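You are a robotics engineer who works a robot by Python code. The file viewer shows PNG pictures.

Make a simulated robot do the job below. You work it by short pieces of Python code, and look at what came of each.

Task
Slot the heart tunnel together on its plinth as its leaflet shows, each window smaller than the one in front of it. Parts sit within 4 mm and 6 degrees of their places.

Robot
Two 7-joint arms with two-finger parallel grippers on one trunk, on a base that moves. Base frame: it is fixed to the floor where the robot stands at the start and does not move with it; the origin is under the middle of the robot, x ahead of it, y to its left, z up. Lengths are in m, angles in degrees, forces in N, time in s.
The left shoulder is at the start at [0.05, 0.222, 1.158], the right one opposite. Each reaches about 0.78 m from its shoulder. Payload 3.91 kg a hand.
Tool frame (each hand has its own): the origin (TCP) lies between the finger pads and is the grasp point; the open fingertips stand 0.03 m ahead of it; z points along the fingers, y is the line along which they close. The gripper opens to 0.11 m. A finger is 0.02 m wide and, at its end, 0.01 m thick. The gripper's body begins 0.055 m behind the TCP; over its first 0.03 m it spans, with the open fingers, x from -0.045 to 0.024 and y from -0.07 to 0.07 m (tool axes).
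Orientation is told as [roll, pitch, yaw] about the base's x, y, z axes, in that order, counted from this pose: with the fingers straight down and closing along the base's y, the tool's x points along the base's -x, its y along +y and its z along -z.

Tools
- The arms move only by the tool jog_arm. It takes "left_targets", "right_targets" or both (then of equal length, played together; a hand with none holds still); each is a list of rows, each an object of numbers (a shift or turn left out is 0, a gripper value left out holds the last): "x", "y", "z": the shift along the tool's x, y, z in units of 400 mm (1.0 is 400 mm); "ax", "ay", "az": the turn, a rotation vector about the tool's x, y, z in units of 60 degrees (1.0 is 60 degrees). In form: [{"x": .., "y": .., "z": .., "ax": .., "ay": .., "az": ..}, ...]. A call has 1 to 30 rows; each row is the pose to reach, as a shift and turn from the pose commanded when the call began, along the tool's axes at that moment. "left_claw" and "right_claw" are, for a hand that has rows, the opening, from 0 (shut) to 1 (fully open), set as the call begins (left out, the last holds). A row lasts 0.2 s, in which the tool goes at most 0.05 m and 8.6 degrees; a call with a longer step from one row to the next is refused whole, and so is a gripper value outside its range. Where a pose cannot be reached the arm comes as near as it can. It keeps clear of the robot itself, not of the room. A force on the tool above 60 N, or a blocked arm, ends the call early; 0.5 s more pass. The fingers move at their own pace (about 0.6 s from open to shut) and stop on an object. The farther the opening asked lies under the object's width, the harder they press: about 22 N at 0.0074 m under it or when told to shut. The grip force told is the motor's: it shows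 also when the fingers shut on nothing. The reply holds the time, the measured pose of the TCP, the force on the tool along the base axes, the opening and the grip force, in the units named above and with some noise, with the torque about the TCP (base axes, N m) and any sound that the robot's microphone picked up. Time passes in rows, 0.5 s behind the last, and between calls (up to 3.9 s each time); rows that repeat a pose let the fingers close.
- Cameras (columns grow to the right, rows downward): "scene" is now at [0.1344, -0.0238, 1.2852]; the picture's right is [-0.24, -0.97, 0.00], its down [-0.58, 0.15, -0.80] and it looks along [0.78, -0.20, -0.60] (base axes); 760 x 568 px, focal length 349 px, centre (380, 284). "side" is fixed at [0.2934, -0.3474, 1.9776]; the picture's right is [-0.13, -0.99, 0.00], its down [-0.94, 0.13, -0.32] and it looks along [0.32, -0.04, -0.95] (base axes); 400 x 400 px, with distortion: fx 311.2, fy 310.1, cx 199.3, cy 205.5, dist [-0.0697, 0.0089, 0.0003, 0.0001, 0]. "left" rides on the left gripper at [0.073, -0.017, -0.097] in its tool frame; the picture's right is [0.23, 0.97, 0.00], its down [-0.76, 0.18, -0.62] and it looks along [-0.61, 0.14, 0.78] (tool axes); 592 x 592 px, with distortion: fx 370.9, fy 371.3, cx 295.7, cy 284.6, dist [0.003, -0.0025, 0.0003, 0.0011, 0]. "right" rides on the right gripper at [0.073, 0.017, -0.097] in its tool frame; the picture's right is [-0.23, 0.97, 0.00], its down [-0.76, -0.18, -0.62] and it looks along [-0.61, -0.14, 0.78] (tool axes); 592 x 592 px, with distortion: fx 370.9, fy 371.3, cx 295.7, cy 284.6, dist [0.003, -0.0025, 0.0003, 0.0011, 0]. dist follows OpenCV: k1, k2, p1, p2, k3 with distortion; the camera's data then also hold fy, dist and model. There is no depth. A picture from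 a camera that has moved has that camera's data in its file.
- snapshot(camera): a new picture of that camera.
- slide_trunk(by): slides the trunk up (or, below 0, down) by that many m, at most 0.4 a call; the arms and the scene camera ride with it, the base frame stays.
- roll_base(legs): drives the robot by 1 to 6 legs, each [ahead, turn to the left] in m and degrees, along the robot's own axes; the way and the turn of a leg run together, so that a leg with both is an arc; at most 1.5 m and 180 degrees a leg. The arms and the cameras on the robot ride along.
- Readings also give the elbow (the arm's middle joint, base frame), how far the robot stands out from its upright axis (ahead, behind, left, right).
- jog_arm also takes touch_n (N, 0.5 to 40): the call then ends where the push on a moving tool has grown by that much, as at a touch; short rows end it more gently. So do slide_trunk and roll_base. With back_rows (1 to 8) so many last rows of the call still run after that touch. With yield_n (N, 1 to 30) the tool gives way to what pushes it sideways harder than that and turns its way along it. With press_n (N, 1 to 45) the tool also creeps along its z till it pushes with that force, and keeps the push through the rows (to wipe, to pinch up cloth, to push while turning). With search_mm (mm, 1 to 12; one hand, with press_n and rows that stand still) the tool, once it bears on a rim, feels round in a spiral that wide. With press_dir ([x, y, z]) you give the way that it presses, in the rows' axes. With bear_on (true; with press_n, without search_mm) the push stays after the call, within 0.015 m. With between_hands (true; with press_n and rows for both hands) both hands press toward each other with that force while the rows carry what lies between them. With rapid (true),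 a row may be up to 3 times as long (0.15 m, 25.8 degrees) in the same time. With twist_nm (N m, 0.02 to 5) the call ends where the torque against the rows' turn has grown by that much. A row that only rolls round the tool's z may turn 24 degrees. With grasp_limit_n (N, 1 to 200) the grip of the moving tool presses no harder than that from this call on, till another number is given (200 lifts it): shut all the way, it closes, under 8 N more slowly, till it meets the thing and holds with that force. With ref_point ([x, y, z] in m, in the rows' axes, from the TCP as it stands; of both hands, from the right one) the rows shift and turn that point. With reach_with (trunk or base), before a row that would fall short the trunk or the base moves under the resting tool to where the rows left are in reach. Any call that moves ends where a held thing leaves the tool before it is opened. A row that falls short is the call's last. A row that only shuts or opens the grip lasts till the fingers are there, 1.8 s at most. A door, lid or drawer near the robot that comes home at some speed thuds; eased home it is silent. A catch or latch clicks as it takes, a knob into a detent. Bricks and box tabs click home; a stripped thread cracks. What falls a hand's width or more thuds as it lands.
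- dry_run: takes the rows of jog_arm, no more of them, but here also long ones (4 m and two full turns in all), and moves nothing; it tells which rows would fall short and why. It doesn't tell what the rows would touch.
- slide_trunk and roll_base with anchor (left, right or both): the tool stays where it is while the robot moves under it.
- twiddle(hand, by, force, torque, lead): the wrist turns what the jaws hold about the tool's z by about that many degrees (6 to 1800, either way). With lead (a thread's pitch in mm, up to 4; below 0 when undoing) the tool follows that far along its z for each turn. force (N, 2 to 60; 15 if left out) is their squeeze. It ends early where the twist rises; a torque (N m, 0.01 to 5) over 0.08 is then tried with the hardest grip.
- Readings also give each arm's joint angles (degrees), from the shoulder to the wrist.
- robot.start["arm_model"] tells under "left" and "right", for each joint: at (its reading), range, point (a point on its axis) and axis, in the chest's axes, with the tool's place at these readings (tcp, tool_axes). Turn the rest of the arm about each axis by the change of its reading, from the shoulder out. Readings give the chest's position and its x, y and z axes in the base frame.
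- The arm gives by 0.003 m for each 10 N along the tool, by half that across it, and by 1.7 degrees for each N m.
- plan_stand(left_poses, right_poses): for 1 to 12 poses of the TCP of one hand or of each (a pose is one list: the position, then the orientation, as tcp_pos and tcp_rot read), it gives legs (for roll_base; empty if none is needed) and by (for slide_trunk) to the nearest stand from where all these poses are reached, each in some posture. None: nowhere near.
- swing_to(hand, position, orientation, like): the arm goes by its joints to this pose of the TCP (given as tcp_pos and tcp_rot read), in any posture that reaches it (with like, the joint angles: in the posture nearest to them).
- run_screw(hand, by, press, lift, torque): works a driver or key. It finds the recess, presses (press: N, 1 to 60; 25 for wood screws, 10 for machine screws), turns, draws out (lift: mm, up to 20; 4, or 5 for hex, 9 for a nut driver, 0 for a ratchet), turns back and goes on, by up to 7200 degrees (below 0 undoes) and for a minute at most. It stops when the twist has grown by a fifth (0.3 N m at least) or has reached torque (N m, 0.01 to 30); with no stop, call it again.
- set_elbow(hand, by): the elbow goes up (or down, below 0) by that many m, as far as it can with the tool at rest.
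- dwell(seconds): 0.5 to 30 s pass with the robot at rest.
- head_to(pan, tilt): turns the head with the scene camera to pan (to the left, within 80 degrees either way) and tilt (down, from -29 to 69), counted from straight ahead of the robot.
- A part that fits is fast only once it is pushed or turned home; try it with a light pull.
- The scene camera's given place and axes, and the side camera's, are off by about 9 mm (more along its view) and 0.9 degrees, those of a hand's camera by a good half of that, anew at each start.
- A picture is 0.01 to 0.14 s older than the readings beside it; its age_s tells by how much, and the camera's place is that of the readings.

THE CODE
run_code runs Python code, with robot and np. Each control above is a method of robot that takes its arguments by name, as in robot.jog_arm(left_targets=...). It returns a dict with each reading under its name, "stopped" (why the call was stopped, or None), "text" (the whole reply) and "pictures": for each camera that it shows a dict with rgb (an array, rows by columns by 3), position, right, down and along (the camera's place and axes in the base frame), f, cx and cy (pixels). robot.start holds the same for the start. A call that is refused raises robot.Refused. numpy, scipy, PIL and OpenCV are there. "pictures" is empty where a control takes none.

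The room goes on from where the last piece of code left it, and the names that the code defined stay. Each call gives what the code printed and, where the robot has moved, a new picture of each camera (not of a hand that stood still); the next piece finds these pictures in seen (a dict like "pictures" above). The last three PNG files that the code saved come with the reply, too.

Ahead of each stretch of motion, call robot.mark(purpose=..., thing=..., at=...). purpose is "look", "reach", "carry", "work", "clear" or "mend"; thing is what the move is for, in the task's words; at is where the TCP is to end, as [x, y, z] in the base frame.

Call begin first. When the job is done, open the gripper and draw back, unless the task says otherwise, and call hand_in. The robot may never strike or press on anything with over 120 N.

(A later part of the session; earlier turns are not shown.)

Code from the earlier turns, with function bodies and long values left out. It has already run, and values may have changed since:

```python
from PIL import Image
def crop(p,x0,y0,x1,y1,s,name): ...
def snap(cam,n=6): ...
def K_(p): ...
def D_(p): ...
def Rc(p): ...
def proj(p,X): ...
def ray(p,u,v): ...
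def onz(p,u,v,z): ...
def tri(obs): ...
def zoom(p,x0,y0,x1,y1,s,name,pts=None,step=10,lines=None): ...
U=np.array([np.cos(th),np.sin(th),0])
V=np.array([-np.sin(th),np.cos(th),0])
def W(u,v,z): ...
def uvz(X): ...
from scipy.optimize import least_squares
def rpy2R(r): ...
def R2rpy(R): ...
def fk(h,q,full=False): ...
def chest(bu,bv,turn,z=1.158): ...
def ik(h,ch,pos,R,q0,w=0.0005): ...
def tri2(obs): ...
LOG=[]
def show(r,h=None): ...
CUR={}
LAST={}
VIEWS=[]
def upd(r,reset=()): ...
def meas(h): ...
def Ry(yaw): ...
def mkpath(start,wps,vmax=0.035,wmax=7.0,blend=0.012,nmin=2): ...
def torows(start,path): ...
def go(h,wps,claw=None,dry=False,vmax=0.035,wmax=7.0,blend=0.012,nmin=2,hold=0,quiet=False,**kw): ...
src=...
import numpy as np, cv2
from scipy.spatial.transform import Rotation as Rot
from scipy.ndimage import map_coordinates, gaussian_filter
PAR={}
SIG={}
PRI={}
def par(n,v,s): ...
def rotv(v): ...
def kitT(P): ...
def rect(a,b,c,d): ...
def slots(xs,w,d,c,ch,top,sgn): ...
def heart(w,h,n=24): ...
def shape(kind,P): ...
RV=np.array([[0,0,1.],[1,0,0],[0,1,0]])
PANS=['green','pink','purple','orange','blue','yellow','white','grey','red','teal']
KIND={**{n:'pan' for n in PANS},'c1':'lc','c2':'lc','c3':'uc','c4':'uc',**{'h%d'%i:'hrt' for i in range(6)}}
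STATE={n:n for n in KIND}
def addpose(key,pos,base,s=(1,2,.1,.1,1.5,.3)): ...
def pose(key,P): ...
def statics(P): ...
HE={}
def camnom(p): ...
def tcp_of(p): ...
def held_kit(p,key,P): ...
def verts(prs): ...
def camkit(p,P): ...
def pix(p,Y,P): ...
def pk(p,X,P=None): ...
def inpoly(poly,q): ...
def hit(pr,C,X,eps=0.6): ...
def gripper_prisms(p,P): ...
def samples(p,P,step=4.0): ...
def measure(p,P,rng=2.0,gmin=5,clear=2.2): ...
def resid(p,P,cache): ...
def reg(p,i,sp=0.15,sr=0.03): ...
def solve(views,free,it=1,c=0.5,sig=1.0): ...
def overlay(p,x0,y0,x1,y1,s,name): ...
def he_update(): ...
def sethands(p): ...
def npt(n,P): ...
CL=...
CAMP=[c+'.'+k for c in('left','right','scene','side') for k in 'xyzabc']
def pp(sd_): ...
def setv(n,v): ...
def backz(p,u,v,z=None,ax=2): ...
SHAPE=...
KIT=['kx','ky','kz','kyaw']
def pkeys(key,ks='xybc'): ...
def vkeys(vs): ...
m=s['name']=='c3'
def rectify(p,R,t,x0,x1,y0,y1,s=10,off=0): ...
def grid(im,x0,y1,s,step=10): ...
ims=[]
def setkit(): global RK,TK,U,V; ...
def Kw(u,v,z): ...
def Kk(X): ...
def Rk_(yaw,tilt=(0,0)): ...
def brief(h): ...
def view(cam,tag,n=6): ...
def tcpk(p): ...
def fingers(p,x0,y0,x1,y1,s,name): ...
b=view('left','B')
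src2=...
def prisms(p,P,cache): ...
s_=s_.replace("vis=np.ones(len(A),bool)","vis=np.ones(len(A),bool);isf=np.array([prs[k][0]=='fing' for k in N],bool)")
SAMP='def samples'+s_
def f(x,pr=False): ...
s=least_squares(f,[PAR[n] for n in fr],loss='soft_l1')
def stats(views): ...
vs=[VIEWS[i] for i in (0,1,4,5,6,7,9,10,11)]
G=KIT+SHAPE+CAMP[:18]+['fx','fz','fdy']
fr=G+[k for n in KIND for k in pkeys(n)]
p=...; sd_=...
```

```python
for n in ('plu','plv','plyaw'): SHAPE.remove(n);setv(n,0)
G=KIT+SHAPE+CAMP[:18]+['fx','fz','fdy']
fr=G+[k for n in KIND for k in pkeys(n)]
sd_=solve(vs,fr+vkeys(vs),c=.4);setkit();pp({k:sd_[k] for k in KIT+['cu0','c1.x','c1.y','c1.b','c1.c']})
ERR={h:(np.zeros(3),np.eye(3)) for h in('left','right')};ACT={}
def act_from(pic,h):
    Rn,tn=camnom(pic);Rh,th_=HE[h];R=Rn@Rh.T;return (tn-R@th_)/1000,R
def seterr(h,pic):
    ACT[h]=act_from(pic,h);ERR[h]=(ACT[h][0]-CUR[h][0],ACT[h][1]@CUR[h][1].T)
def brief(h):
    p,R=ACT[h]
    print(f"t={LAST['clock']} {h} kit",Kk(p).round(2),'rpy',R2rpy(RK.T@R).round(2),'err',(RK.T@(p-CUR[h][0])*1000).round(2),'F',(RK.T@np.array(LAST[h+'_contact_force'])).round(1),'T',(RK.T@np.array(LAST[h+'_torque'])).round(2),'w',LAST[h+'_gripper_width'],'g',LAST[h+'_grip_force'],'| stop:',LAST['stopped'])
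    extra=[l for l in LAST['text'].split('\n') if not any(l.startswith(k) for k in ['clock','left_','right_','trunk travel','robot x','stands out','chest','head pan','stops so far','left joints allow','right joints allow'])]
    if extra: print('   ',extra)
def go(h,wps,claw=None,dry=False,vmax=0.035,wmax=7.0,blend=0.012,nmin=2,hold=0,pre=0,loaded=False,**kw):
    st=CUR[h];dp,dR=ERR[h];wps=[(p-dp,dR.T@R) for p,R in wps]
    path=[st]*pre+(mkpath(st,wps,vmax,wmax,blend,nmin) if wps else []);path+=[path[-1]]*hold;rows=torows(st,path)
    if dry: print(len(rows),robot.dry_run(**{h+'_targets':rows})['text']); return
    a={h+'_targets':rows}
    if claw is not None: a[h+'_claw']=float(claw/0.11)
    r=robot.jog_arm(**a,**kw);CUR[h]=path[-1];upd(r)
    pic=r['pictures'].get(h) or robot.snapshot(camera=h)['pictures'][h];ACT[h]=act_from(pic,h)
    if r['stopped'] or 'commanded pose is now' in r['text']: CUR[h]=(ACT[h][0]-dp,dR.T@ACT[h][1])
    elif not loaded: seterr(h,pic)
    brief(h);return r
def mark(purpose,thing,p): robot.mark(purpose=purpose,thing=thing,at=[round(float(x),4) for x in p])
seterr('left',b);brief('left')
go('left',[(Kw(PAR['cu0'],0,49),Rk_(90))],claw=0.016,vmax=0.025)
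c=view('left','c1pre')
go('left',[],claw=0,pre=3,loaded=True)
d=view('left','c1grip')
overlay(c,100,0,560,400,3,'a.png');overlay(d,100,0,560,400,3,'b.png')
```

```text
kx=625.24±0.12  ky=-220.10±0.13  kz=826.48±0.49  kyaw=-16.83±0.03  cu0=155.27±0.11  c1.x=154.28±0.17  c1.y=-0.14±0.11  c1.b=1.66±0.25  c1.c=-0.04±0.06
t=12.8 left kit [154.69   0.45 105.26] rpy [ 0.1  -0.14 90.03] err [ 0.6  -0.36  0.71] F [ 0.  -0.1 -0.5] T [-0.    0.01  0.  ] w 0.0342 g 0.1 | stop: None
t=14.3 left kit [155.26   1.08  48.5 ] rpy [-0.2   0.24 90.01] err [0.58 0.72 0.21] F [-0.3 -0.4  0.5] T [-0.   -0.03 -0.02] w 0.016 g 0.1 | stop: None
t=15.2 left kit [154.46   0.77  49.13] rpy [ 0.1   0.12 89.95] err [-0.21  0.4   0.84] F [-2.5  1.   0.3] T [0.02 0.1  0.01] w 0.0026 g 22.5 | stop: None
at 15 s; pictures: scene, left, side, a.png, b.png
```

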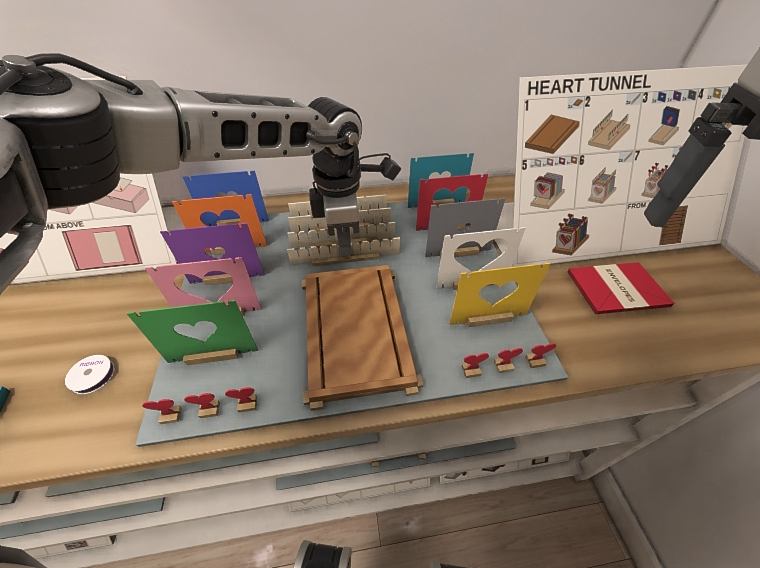

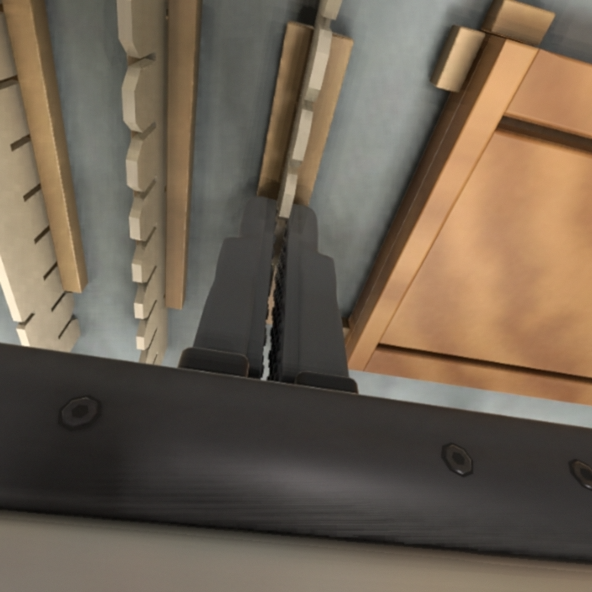

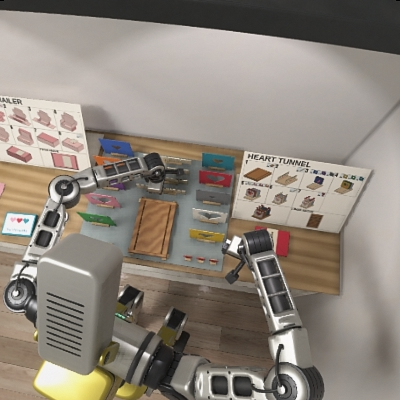

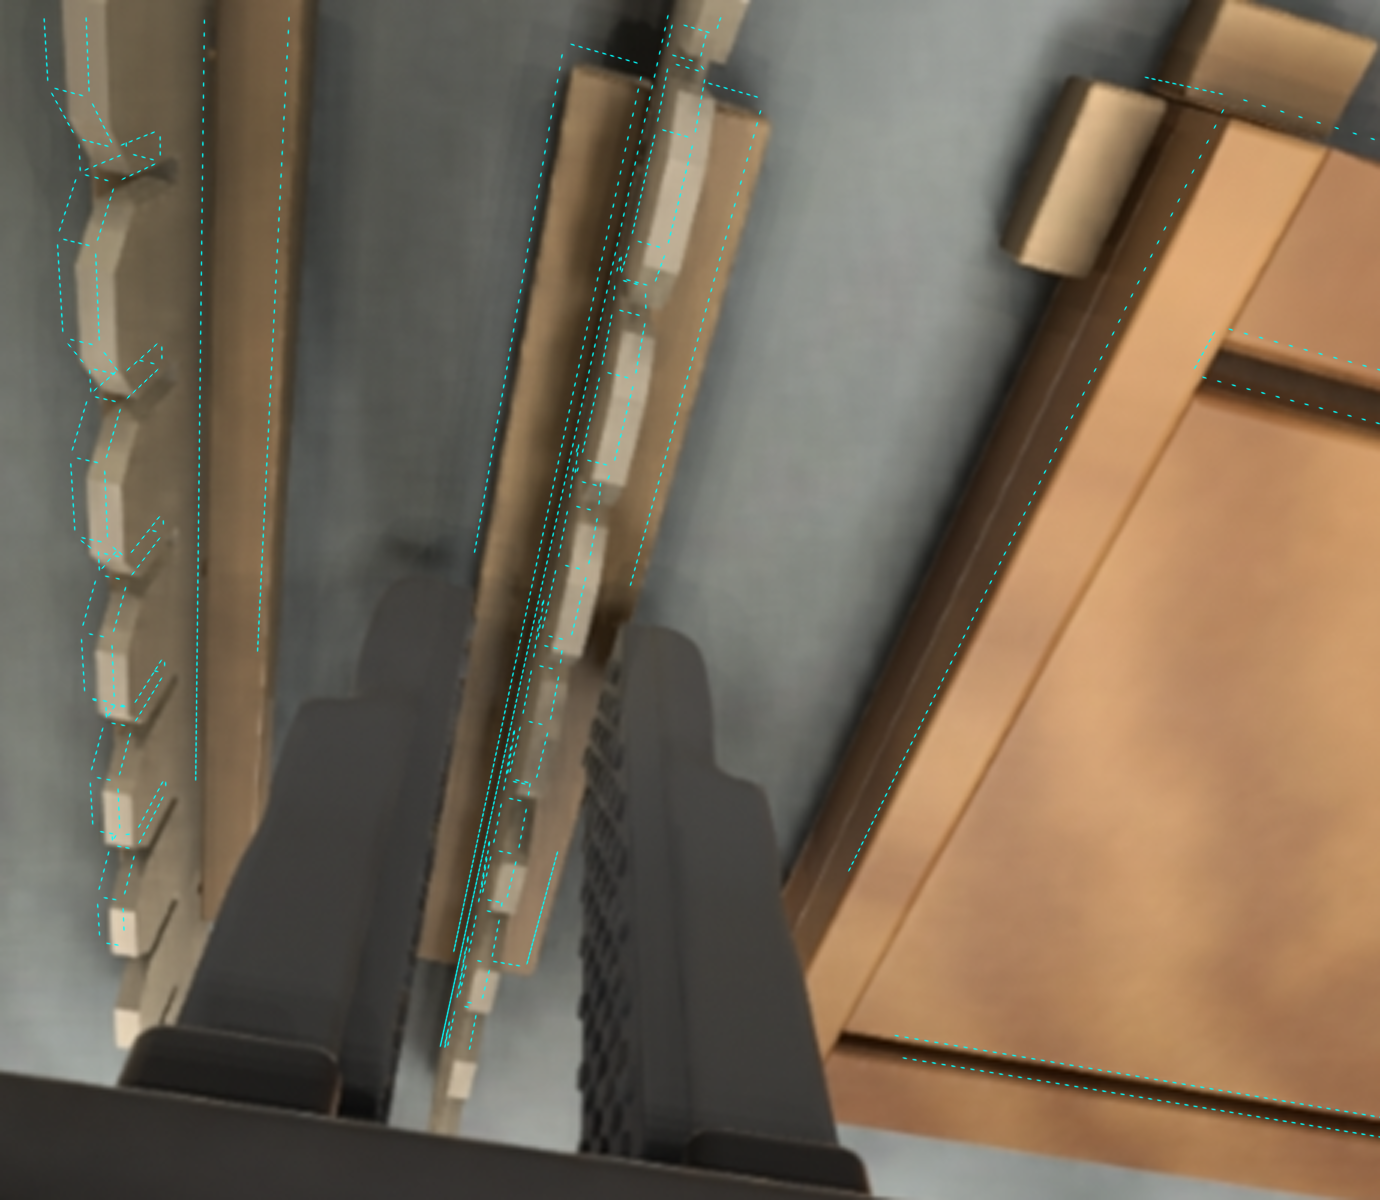

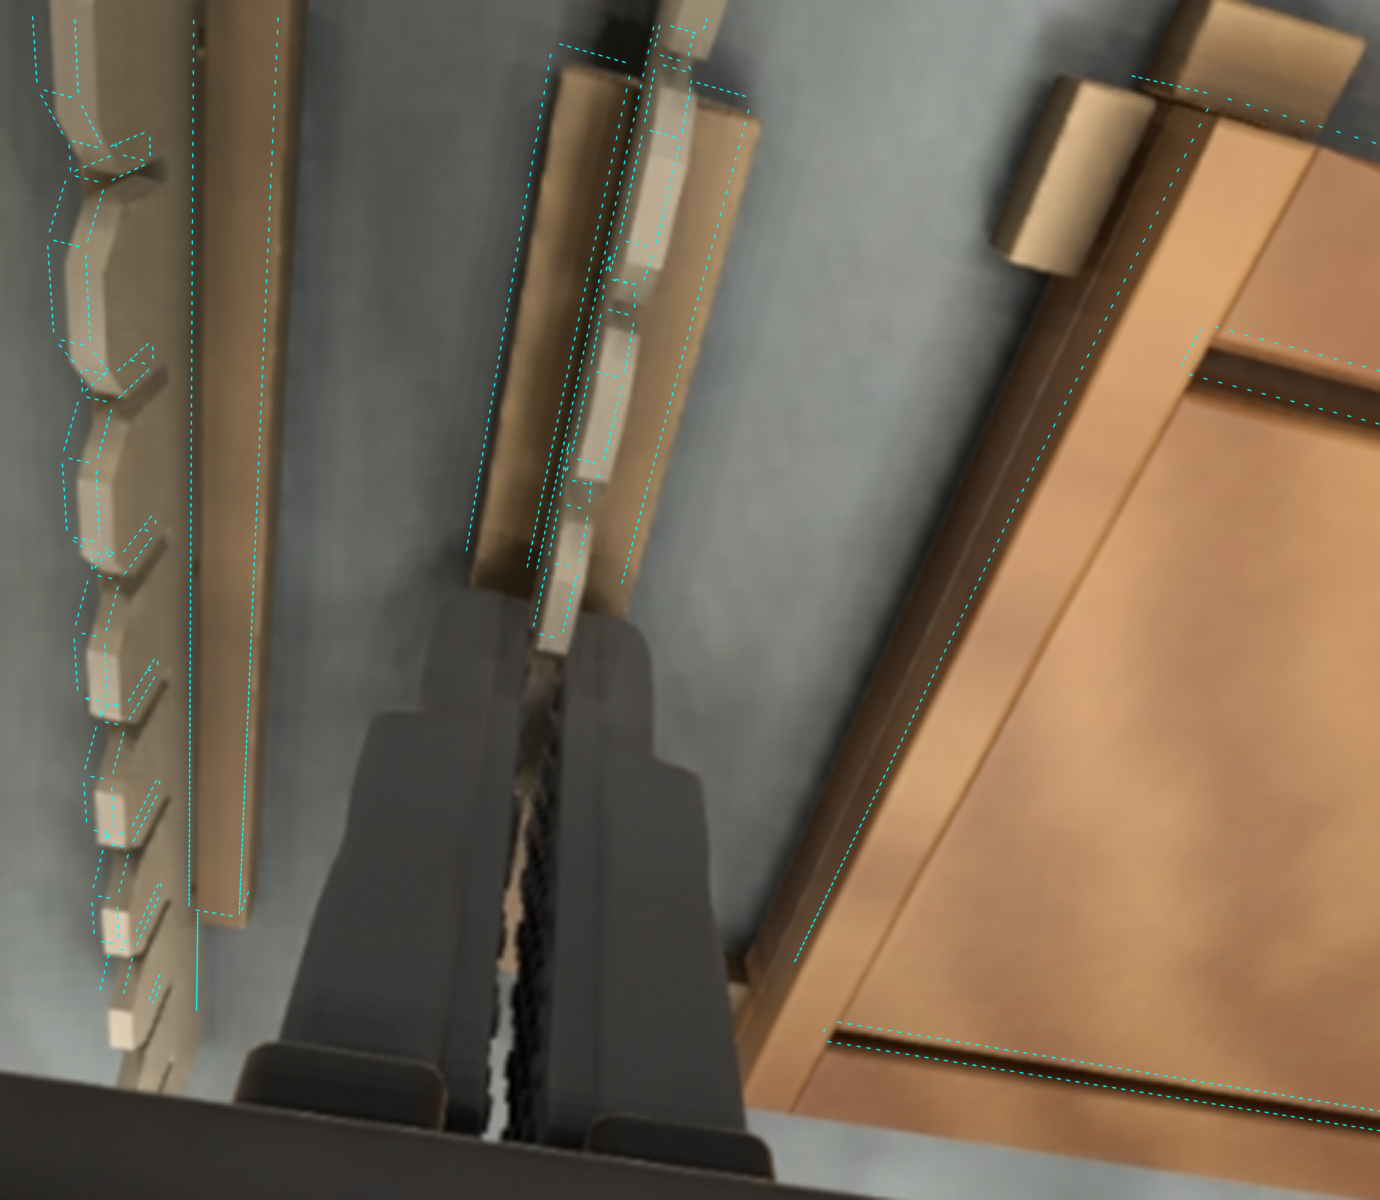

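```python
src3=r'''
def tcp_true(p,P):
    # hand pose in the world (mm) with this view's correction
    R,t=p['nom'];Rh,th=HE[p['cam']];i=p['id']
    R2=rotv([P['v%d.%s'%(i,k)] for k in 'abc']);t2=np.array([P['v%d.%s'%(i,k)] for k in 'xyz'])
    Rt=R@Rh.T;return R2@Rt,t-Rt@th+t2
def camkit(p,P):
    R,t=p['nom'];c=p['cam'];i=p['id']
    g=lambda pre:(rotv([P[pre+'.a'],P[pre+'.b'],P[pre+'.c']]),np.array([P[pre+'.x'],P[pre+'.y'],P[pre+'.z']]))
    R1,t1=g(c)
    if c in HE:
        Rt,tt=tcp_true(p,P);Rh,th=HE[c];R=Rt@Rh;t=tt+Rt@th;t=t+R@t1;R=R@R1
    else:
        R2,t2=g('v%d'%i);t=t+R@t1+t2;R=R2@R@R1
    Rk,tk=kitT(P);return Rk.T@R,Rk.T@(t-tk)
def handk(p,h,P):
    q=p if p['cam']==h else p.get('link',{}).get(h)
    R,t=tcp_true(q,P) if q is not None else p['hands'][h]
    Rk,tk=kitT(P);return Rk.T@R,Rk.T@(t-tk)
def held_kit(p,key,P):
    Rt,tt=handk(p,key.split('@')[1],P);R,t=pose(key,P);return Rt@R,Rt@t+tt
def prisms(p,P,cache):
    if 'st' not in cache: cache['st']=statics(P);cache['sh']={k:shape(k,P) for k in('lc','uc','pan','hrt')}
    o=list(cache['st'])
    for n,key in p['state'].items():
        poly,th=cache['sh'][KIND[n]]
        if '@' in key: R,t=held_kit(p,key,P)
        else:
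            if key not in cache: cache[key]=pose(key,P)
            R,t=cache[key]
        o.append((n,poly,th,R,t))
    if p['cam'] in HE:
        Rg,tg=handk(p,p['cam'],P);w=p['read'][p['cam']+'_gripper_width']*500+P['fdy']
        for s in(1,-1): o.append(('fing',np.array([[-P['fx'],s*w],[P['fx'],s*w],[P['fx'],s*(w+5)],[-P['fx'],s*(w+5)]]),50.,Rg,tg+Rg@np.array([0,0,P['fz']-25])))
    return o
def gripper_prisms(p,P):
    o=[]
    for h in ('left','right'):
        w=p['read'][h+'_gripper_width']*500;Rg,tg=handk(p,h,P);e=0 if p['cam']==h else 2
        def box(a,b,c,d,z0,z1): o.append(('grip',rect(a,b,c,d),z1-z0,Rg,tg+Rg@np.array([0,0,(z0+z1)/2])))
        for s in(1,-1):
            box(-11-e,11+e,*sorted([s*(w-.5-e),s*(w+11.5+e)]),5,31+e);box(-12-e,12+e,*sorted([s*(w-.5-e),s*(w+18+e)]),-60,9.5)
        box(-47,27,-75,75,-110,-53)
        if p['cam']!=h: box(-50,50,-50,50,-260,-110);box(45,100,-45,45,-135,-75)
    return o
def coarse(p,span=4.0,step=0.8):
    if 'sm' not in p: p['sm']=gaussian_filter(p['rgbf'],(0.6,0.6,0))
    im=gaussian_filter(p['rgbf'],(1.0,1.0,0));gx=np.gradient(im,axis=1);gy=np.gradient(im,axis=0)
    s=samples(p,PAR,5.0);held=[n for n,k in p['state'].items() if '@' in k]+['fing'];m=~np.isin(s['name'],held)
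    Vx=verts(prisms(p,PAR,{}));X=(Vx[s['A']]+(Vx[s['B']]-Vx[s['A']])*s['F'][:,None])[m];n=s['n'][m];R,C=camkit(p,PAR);Rk,tk=kitT(PAR)
    best=[];H,Wd=im.shape[:2];g=np.arange(-span,span+.01,step)
    for d in np.stack(np.meshgrid(g,g,g),-1).reshape(-1,3):
        q=pix(p,(X-C-d)@R,PAR);i=np.clip(np.round(q[:,1]).astype(int),0,H-1);j=np.clip(np.round(q[:,0]).astype(int),0,Wd-1)
        best.append((np.mean(np.sqrt(np.minimum(25,np.linalg.norm(gx[i,j]*n[:,:1]+gy[i,j]*n[:,1:],axis=1)))),*d))
    best=np.array(best);b=best[best[:,0].argmax()];d=Rk@b[1:]
    for k,x in zip('xyz',d): PAR['v%d.%s'%(p['id'],k)]+=x
    return b.round(2)
'''
exec(src3);open('model3.py','w').write(src3+SAMP)
def loosen(p):
    for k in 'xyz': SIG['v%d.%s'%(p['id'],k)]=1.5 if p['cam'] in HE else .5
    for k in 'abc': SIG['v%d.%s'%(p['id'],k)]=.25 if p['cam'] in HE else .1
for p in VIEWS: loosen(p)
def tcpk(p): return handk(p,p['cam'],PAR)
print(coarse(c),coarse(d))
def newpose(part,key,R,t,s):
    addpose(key,t,R,s)
def attach(part,h,p,s=(.4,.3,.5,1.,.4,.4)):
    # part held in hand h, as it lies at view p
    R,t=pose(STATE[part],PAR);Rt,tt=handk(p,h,PAR);Rl=Rt.T@R;tl=Rt.T@(t-tt)
    nz=np.array([0,np.sign(Rl[1,2]),0]);x=Rl[:,0]-nz*(Rl[:,0]@nz);x/=np.linalg.norm(x);Rl=np.c_[x,np.cross(nz,x),nz];tl[1]=0
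    key='%s_%d@%s'%(part,p['id'],h);addpose(key,tl,Rl,s);STATE[part]=key;return key
for rng in (3,2,1.5):
    for p in (c,d): measure(p,PAR,rng)
    solve([c,d],vkeys([c,d]),c=rng/3)
del d['state']['c1']
vs=[VIEWS[i] for i in (0,1,4,5,6,7,9,10,11)]+[c,d]
for rng in (2,1.5,1.2,1.2):
    for p in vs: measure(p,PAR,rng)
    sd_=solve(vs,fr+vkeys(vs),c=rng/3)
stats(vs);pp({k:sd_[k] for k in G+pkeys('c1')+pkeys('c2')})
for p in (b,c,d): print(p['tag'],tcpk(p)[1],R2rpy(tcpk(p)[0]))
overlay(c,100,0,560,400,3,'a.png')
```

```text
[ 3.98  1.6  -1.6  -0.  ] [ 3.94  1.6  -1.6  -0.8 ]
0 scene start 982 med 0.15 corr [ 0.04 -0.07  0.01 -0.02  0.02 -0.02]
1 scene drive 1621 med 0.14 corr [ 0.09  0.04 -0.04  0.02 -0.02  0.01]
4 left start 511 med 0.12 corr [-0.7  -0.17  0.14 -0.1   0.08  0.02]
5 left drive 1842 med 0.21 corr [-0.39  0.65 -0.19 -0.1  -0.02  0.03]
6 right start 589 med 0.15 corr [-0.21 -0.27  0.45 -0.09  0.04  0.02]
7 right drive 546 med 0.15 corr [-0.05  0.7   0.07  0.06 -0.11 -0.03]
9 left A 1472 med 0.19 corr [-0.77 -0.13  0.13 -0.05 -0.12  0.03]
10 scene A 1687 med 0.15 corr [-0.12  0.02  0.05 -0.01 -0.02  0.01]
11 left B 1469 med 0.15 corr [ 0.13  1.26 -0.24 -0.03 -0.06 -0.06]
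13 left c1pre 1201 med 0.18 corr [ 0.88 -1.09  0.02  0.12  0.1  -0.05]
14 left c1grip 975 med 0.17 corr [ 0.95 -0.92 -0.52  0.01  0.06 -0.  ]
kx=625.16±0.56  ky=-219.75±0.55  kz=827.28±0.83  kyaw=-16.67±0.08  cL=195.99±0.40  lcH=36.07±0.24  ucH=36.12±0.29  pitch=18.01±0.04  th=3.02±0.03  lcD=17.97±0.49  lcC=3.99±0.06  lcCh=5.27±0.15  ucD=17.79±0.31  ucC=3.91±0.66  ucCh=4.49±0.44  hp=53.98±0.26  hsD=7.66±0.34  pW=123.46±0.23  pH=110.71±0.29  gs=101.70±0.17  pDb=6.00±2.00  pDt=5.42±2.00  sw=2.35±0.05  hW=31.96±1.17  hH=41.56±0.87  hZ=16.59±1.28  stW=14.24±0.53  m0=-123.81±0.25  mv=0.02±0.16  mW=558.04±0.84  mT=3.73±0.19  plL=215.94±0.35  plW=140.01±0.24  plH=20.09±0.23  gL=197.07±0.41  gw=4.49±0.04  rg=4.37±0.06  rw=7.64±0.03  pu0=-14.76±0.17  pdu=76.08±0.13  pv=204.71±0.36  prL=69.86±0.40  prH=14.31±0.30  cu0=155.15±0.24  cdu=45.03±0.09  crL=119.64±0.24  crH=7.54±0.24  hu0=-94.43±0.23  hdv=46.97±0.21  hrL=21.82±0.33  hrH=8.05±0.30  hv=196.88±0.33  left.x=7.11±0.20  left.y=-1.07±0.33  left.z=10.37±0.39  left.a=-0.65±0.09  left.b=-0.10±0.08  left.c=-0.09±0.05  right.x=0.96±0.52  right.y=2.51±0.58  right.z=-11.99±0.44  right.a=0.00±0.19  right.b=-0.10±0.17  right.c=-0.16±0.09  scene.x=-2.31±0.85  scene.y=5.48±0.86  scene.z=-6.75±0.86  scene.a=-0.17±0.08  scene.b=0.44±0.09  scene.c=0.38±0.08  fx=9.63±0.06  fz=30.03±0.39  fdy=0.49±0.07  c1.x=154.14±0.24  c1.y=-0.16±0.09  c1.b=1.82±0.11  c1.c=-0.10±0.04  c2.x=200.31±0.34  c2.y=-0.20±0.09  c2.b=-0.10±0.28  c2.c=-0.12±0.04
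B [154.6277   0.9301 104.217 ] [ 0.0277 -0.1237 89.8115]
c1pre [156.5936  -0.4646  47.7205] [-0.0659  0.1526 89.7996]
c1grip [155.8125  -0.5998  47.8064] [ 0.1638  0.129  89.7852]
at 15 s; pictures: a.png
```

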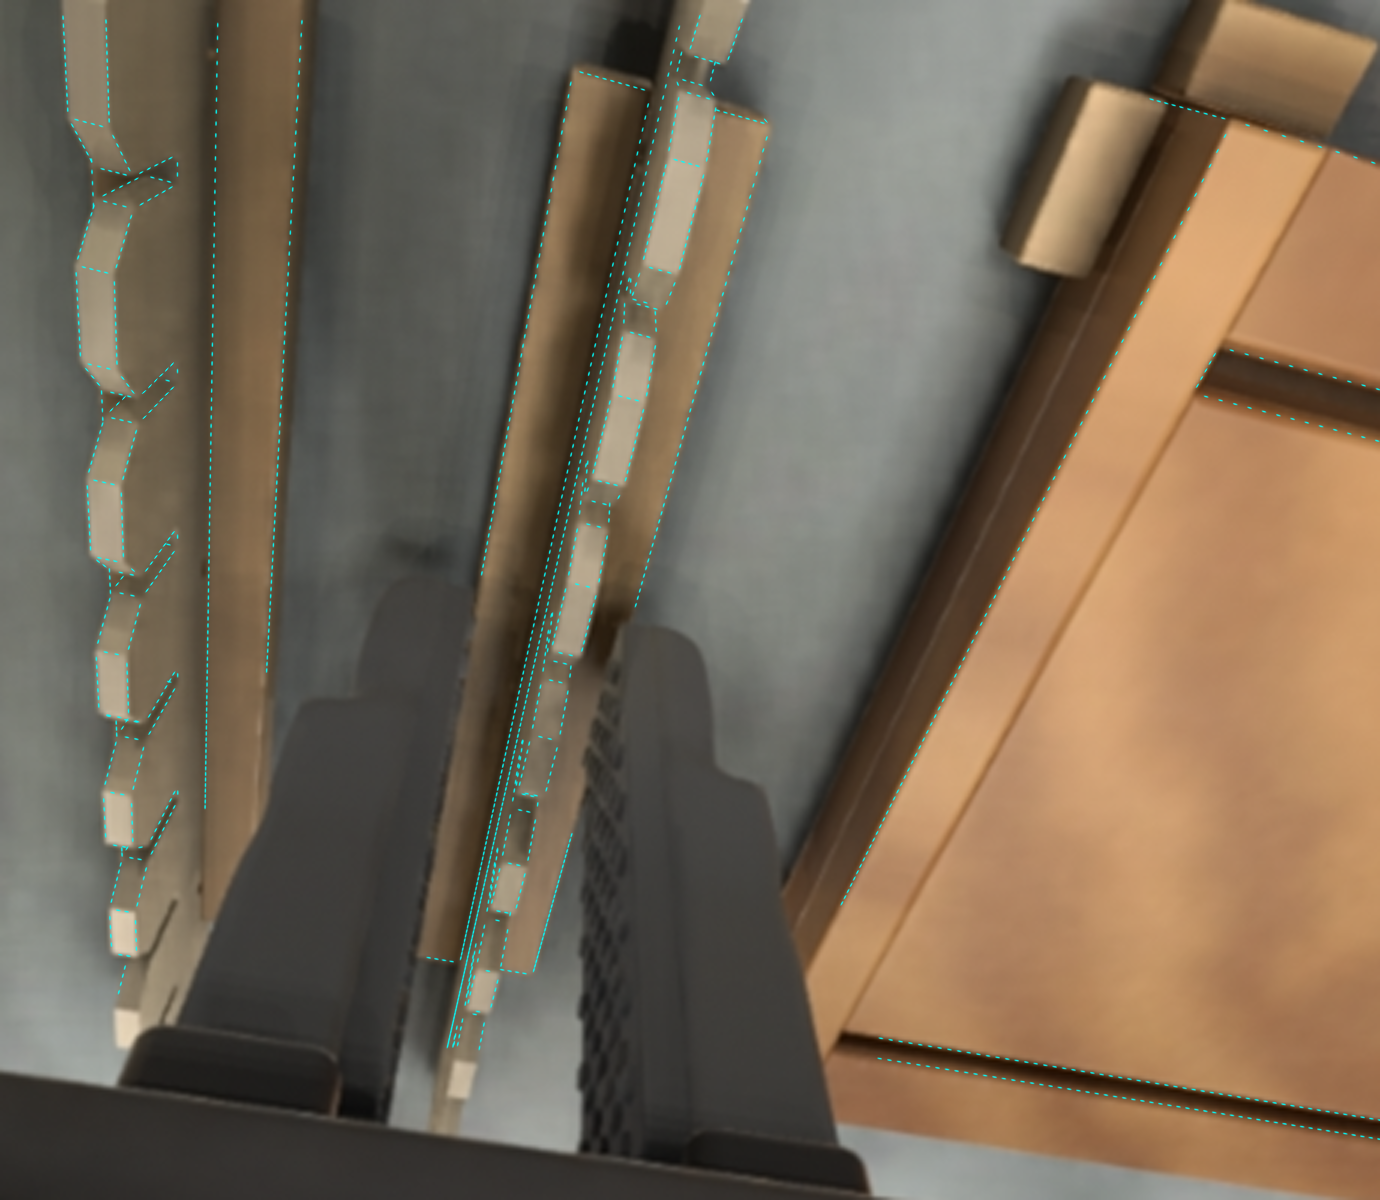

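```python
SH='def shape'+src.split('def shape')[1].split('RV=')[0]
SH=SH.replace("slots(xs,P['sw'],P['pDb']","slots(xs,P['psw'],P['pDb']").replace("slots(xs,P['sw'],P['pDt'],P['pC'],P['pCh'],H,-1)[::-1]+[[-L,H]]),P['th']","slots(xs,P['psw'],P['pDt'],P['pC'],P['pCh'],H,-1)[::-1]+[[-L,H]]),P['pth']").replace("slots([0],P['sw']","slots([0],P['psw']").replace("[::-1],P['th']","[::-1],P['hth']").replace("slots(hs,P['sw']","slots(hs,P['hsw']")
exec(SH);par('pth',2.2,.5);par('psw',3.4,.3);par('hth',2.2,.5);par('hsw',2.6,.4);SHAPE+=['pth','psw','hth','hsw','hsC','hsCh','pC','pCh'];SIG['sw']=.5
G=KIT+SHAPE+CAMP[:18]+['fx','fz','fdy'];fr=G+[k for n in KIND for k in pkeys(n)]
for rng in (1.5,1.2):
    for p in vs: measure(p,PAR,rng)
    sd_=solve(vs,fr+vkeys(vs),c=rng/3)
pp({k:sd_[k] for k in ['pth','psw','hth','hsw','hsC','hsCh','pC','pCh','sw','th','pH','pW','gs']});setkit()
key=attach('c1','left',d);d['state']['c1']=key
for rng in (3,2,1.2):
    measure(d,PAR,rng);sd_=solve([d],vkeys([d])+pkeys(key,'xyzabc'),c=rng/3)
pp({k:sd_[k] for k in pkeys(key,'xyzabc')})
def hand_for(part,Rp,tp):
    R,t=pose(STATE[part],PAR);Rt=Rp@R.T;return Kw(*(tp-Rt@t)),RK@Rt
def partk(p,part): 
    k=p['state'][part];return held_kit(p,k,PAR) if '@' in k else pose(k,PAR)
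def rep(p,part,Rp,tp):
    R,t=partk(p,part);print(part,p['tag'],'origin-target',(t-tp).round(2),'rot',np.degrees(Rot.from_matrix(R@Rp.T).as_rotvec()).round(2))
RUL=rotv([0,0,-90])@RV   # a comb turned from its stand to lie along the grooves
gR=np.array([0,-PAR['gs']/2,PAR['plH']])
hov=hand_for('c1',RUL,gR+[0,0,7]);print(Kk(hov[0]),R2rpy(RK.T@hov[1]))
p0=ACT['left'][0]
wp=[(p0+[0,0,.065],ACT['left'][1]),(hov[0]+[0,0,.045],hov[1]),hov]
go('left',wp,dry=True)
mark('carry','first lower comb',hand_for('c1',RUL,gR-[0,0,10])[0])
go('left',wp,vmax=0.03,blend=0.008)
e=view('left','c1hov');es=view('scene','c1hov');es['link']={'left':e}
def fitview(p,extra=(),co=True,others=(),rngs=(3,2,1.5,1.2)):
    if co: coarse(p)
    ps=[p]+list(others)
    for rng in rngs:
        for q in ps: measure(q,PAR,rng)
        sd=solve(ps,vkeys(ps)+list(extra),c=rng/3)
    stats(ps);R,t=tcpk(p);print('tcp',t.round(2),R2rpy(R).round(2),'sd',np.array([sd[k] for k in vkeys([p])]).round(2))
    if extra: pp({k:sd[k] for k in extra})
fitview(e,pkeys(key,'xyzabc'),others=[es])
rep(e,'c1',RUL,gR)
overlay(e,100,0,560,400,3,'a.png');overlay(es,290,230,450,420,7,'b.png')
```

```text
pth=2.14±0.08  psw=3.41±0.30  hth=1.78±0.23  hsw=2.46±0.28  hsC=0.85±0.32  hsCh=1.87±0.51  pC=1.07±0.68  pCh=2.00±0.70  sw=2.34±0.05  th=3.08±0.03  pH=110.65±0.29  pW=123.80±0.23  gs=101.76±0.17
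c1_14@left.x=-0.58±0.20  c1_14@left.y=0.09±0.18  c1_14@left.z=47.89±0.34  c1_14@left.a=-0.26±0.26  c1_14@left.b=-0.09±0.30  c1_14@left.c=-0.12±0.11
[ -0.4056 -50.7532  75.0051] [-0.259   0.2088 -0.1177]
18 every row is in reach
t=19.3 left kit [ -1.18 -52.63  75.82] rpy [-0.28  0.27 -0.11] err [-0.19 -1.16  1.03] F [0.8 0.9 2.1] T [ 0.06 -0.01  0.04] w 0.0025 g 22.1 | stop: None
15 left c1hov 590 med 0.23 corr [ 0.35  0.5  -0.04  0.03 -0.02  0.04]
16 scene c1hov 1256 med 0.19 corr [ 0.01 -0.02  0.03 -0.   -0.01  0.  ]
tcp [ -0.99 -52.05  75.78] [-0.25  0.26 -0.08] sd [0.05 0.07 0.08 0.03 0.03 0.02]
c1_14@left.x=-0.31±0.18  c1_14@left.y=-0.12±0.10  c1_14@left.z=48.27±0.39  c1_14@left.a=-0.77±0.12  c1_14@left.b=-0.32±0.30  c1_14@left.c=-0.10±0.11
c1 c1hov origin-target [-0.89 -1.5   7.39] rot [ 0.52 -0.18  0.03]
at 19 s; pictures: scene, left, side, a.png, b.png
```

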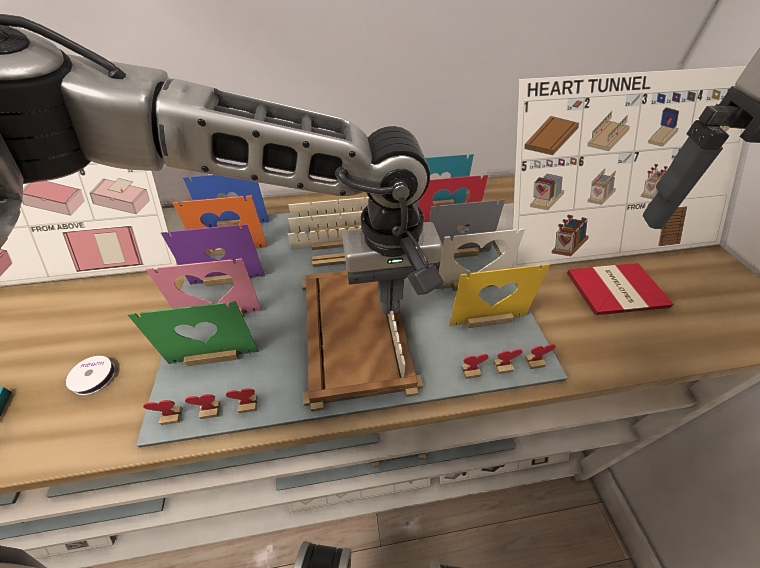

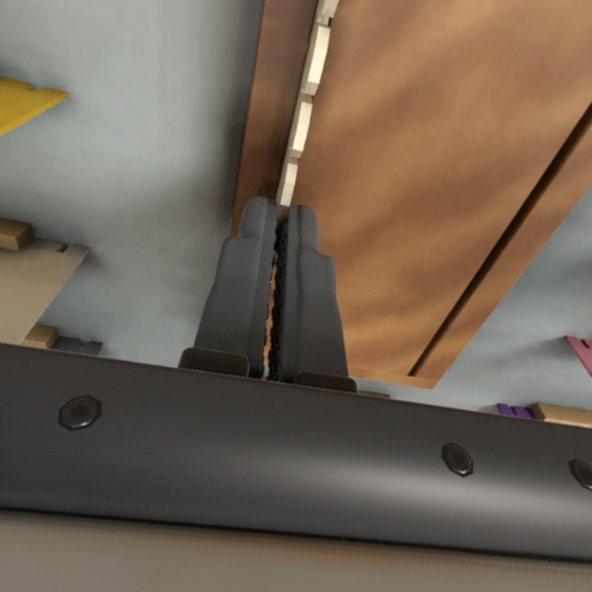

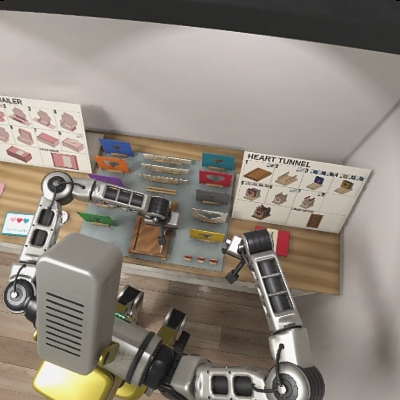

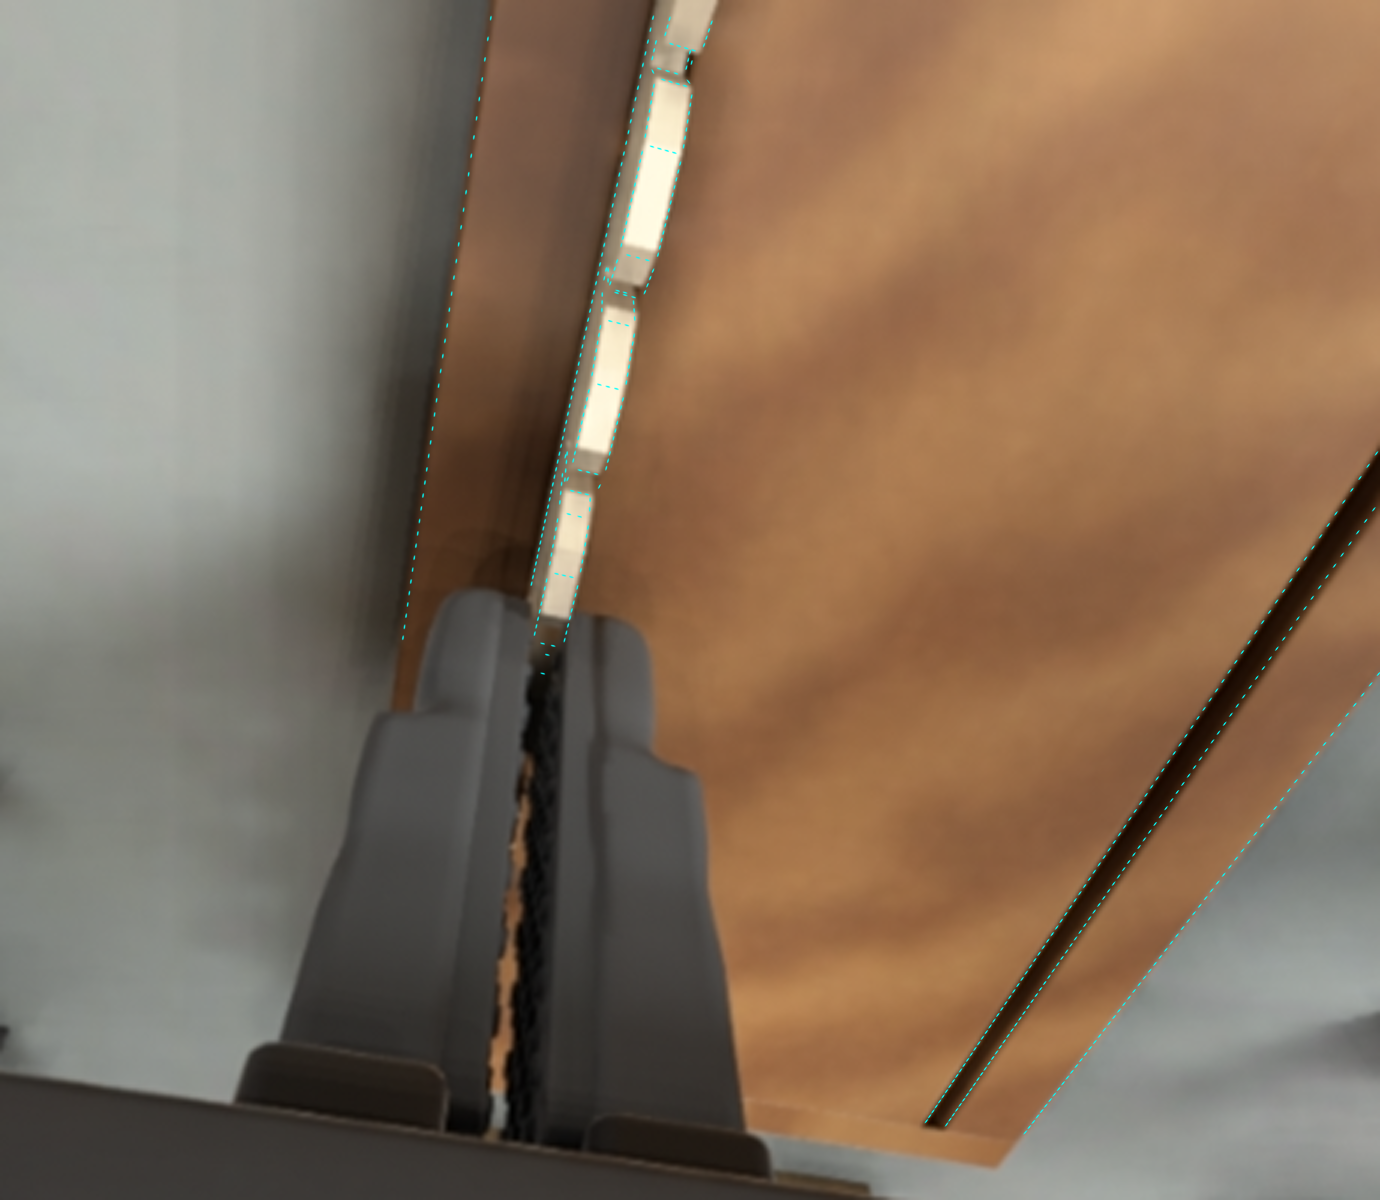

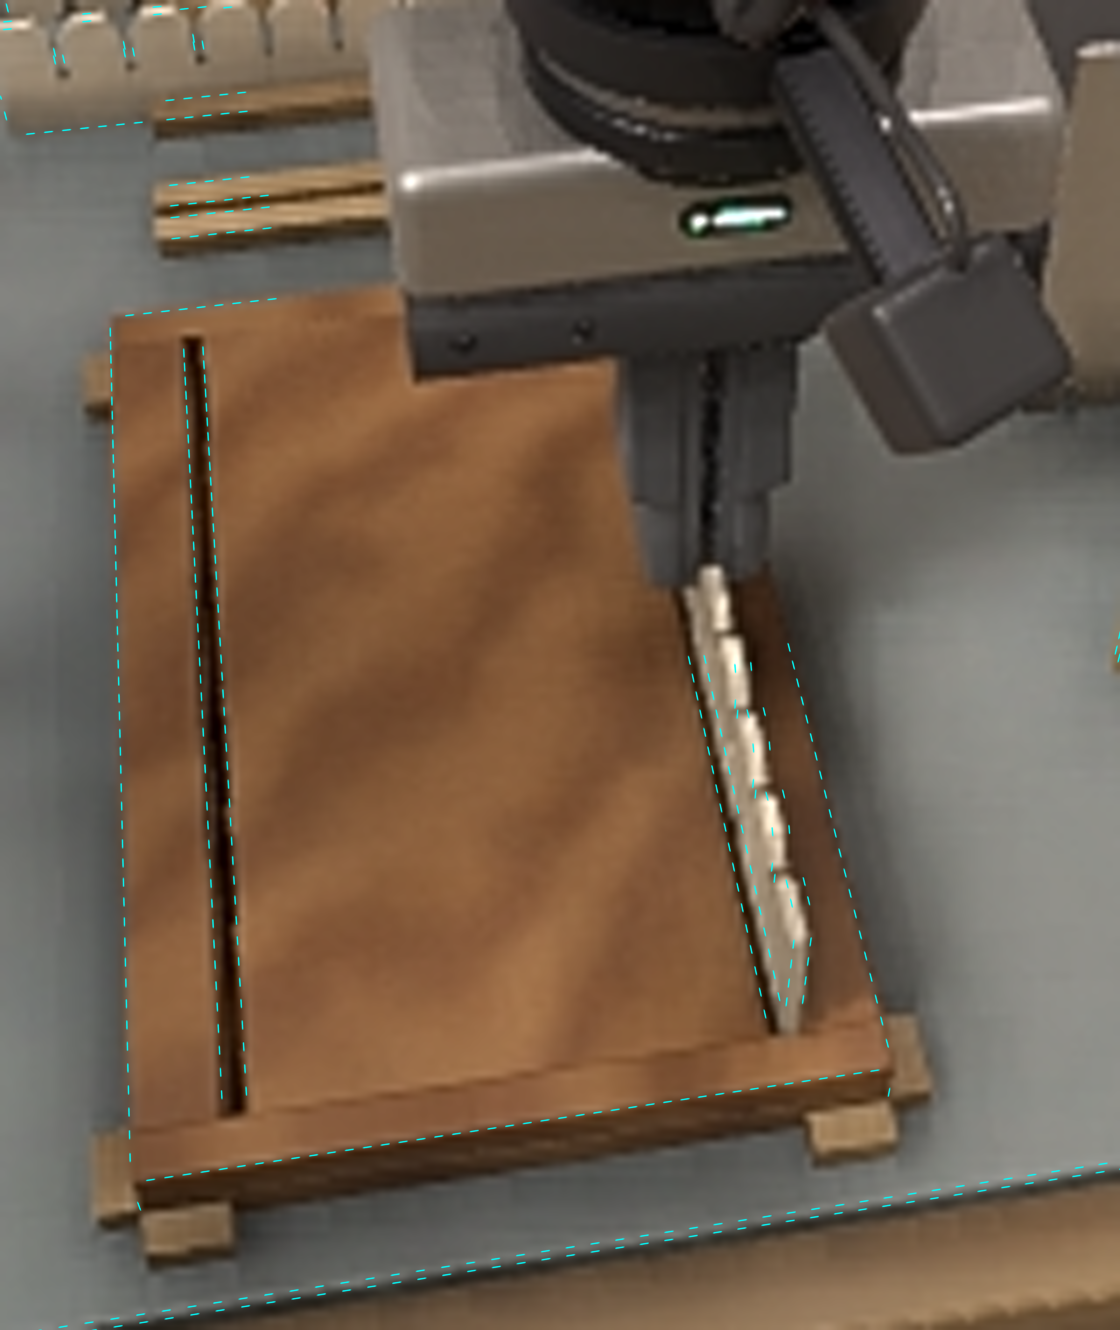

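```python
Image.fromarray(np.concatenate([zoom(d,240,0,360,260,5,None),zoom(e,240,0,360,260,5,None)],1)).save('a.png')
def heldscore(p,part):
    if 'g' not in p:
        im=gaussian_filter(p['rgbf'],(0.8,0.8,0));p['g']=(np.gradient(im,axis=1),np.gradient(im,axis=0))
    s=samples(p,PAR,2.0);m=s['name']==part;return s,m
def searchheld(ps,part,grid_,keys):
    key=STATE[part];dat=[]
    for p in ps:
        s,m=heldscore(p,part);prs=prisms(p,PAR,{});Vx=verts(prs);X=(Vx[s['A']]+(Vx[s['B']]-Vx[s['A']])*s['F'][:,None])[m]
        R,t=partk(p,part);dat.append((p,(X-t)@R,s['n'][m]))
    out=[];P=dict(PAR)
    for g in grid_:
        for k,x in zip(keys,g): P[key+'.'+k]=x
        sc_=0
        for p,Xl,n in dat:
            R,t=held_kit(p,key,P) if '@' in key else pose(key,P);q=pk(p,Xl@R.T+t,P);H,Wd=p['rgb'].shape[:2]
            i=np.clip(np.round(q[:,1]).astype(int),0,H-1);j=np.clip(np.round(q[:,0]).astype(int),0,Wd-1)
            sc_+=np.sum(np.minimum(25,np.linalg.norm(p['g'][0][i,j]*n[:,:1]+p['g'][1][i,j]*n[:,1:],axis=1)))
        out.append((sc_,*g))
    out=np.array(out);return out[np.argsort(-out[:,0])]
import itertools
o=searchheld([e],'c1',list(itertools.product(np.arange(-6,6.1,.5),np.arange(42,60,.7),np.arange(-5,5.1,.7))),'xzb');print(o[:12].round(1))
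zoom(es,375,300,425,390,14,'b.png')
print(LOG[-1]['text'])
```

```text
[[6826.9    0.    53.9    0.6]
 [6807.6    0.5   54.6    1.3]
 [6802.7    1.    53.2    1.3]
 [6795.9    0.    54.6    0.6]
 [6788.7    1.    54.6    2. ]
 [6782.9    1.5   53.2    2. ]
 [6778.5   -0.5   52.5   -0.8]
 [6770.9    1.5   55.3    2.7]
 [6770.7    1.5   53.9    2. ]
 [6765.8   -0.5   51.8   -0.8]
 [6765.2    1.    55.3    2. ]
 [6763.6    1.    53.9    1.3]]
clock: 19.3
left_tcp_pos: [0.6085, -0.2701, 0.9023]
left_tcp_rot: [-0.3, 0.2, -16.9]
left_contact_force: [1.0, 0.6, 2.1]
left_torque: [0.05, -0.03, 0.04]
left_gripper_width: 0.0025
left_grip_force: 22.1
left_joint angles: [94.0, 19.1, -107.4, 95.4, -87.4, 73.4, -88.5]
left_elbow: [0.6769, 0.0018, 1.1726]
right_tcp_pos: [0.4217, -0.5005, 1.1048]
right_tcp_rot: [0.1, 0.0, -33.1]
right_contact_force: [0.1, 0.3, -0.9]
right_torque: [-0.01, 0.0, 0.0]
right_gripper_width: 0.1099
right_grip_force: 0.1
right_joint angles: [-25.3, 137.4, 31.8, 109.0, -50.4, 75.2, -142.6]
right_elbow: [0.14, -0.5045, 1.3565]
left joints allow a turn about the tool's z of: [80.0, -260.0]
trunk travel left (down, up): [-0.4, 0.082]
robot x, y, heading: [0.2337, -0.0683, -33.3]
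stands out: [0.474, 0.293, 0.365, 0.49]
chest position: [0.2311, -0.0688, 1.1594]
chest axes: [[0.8375, -0.5464, 0.0001], [0.5464, 0.8375, 0.0], [0.0, 0.0, 1.0]]
head pan, tilt: [7.9, 48.0]
stops so far: 1
at 19 s; pictures: a.png, b.png
```

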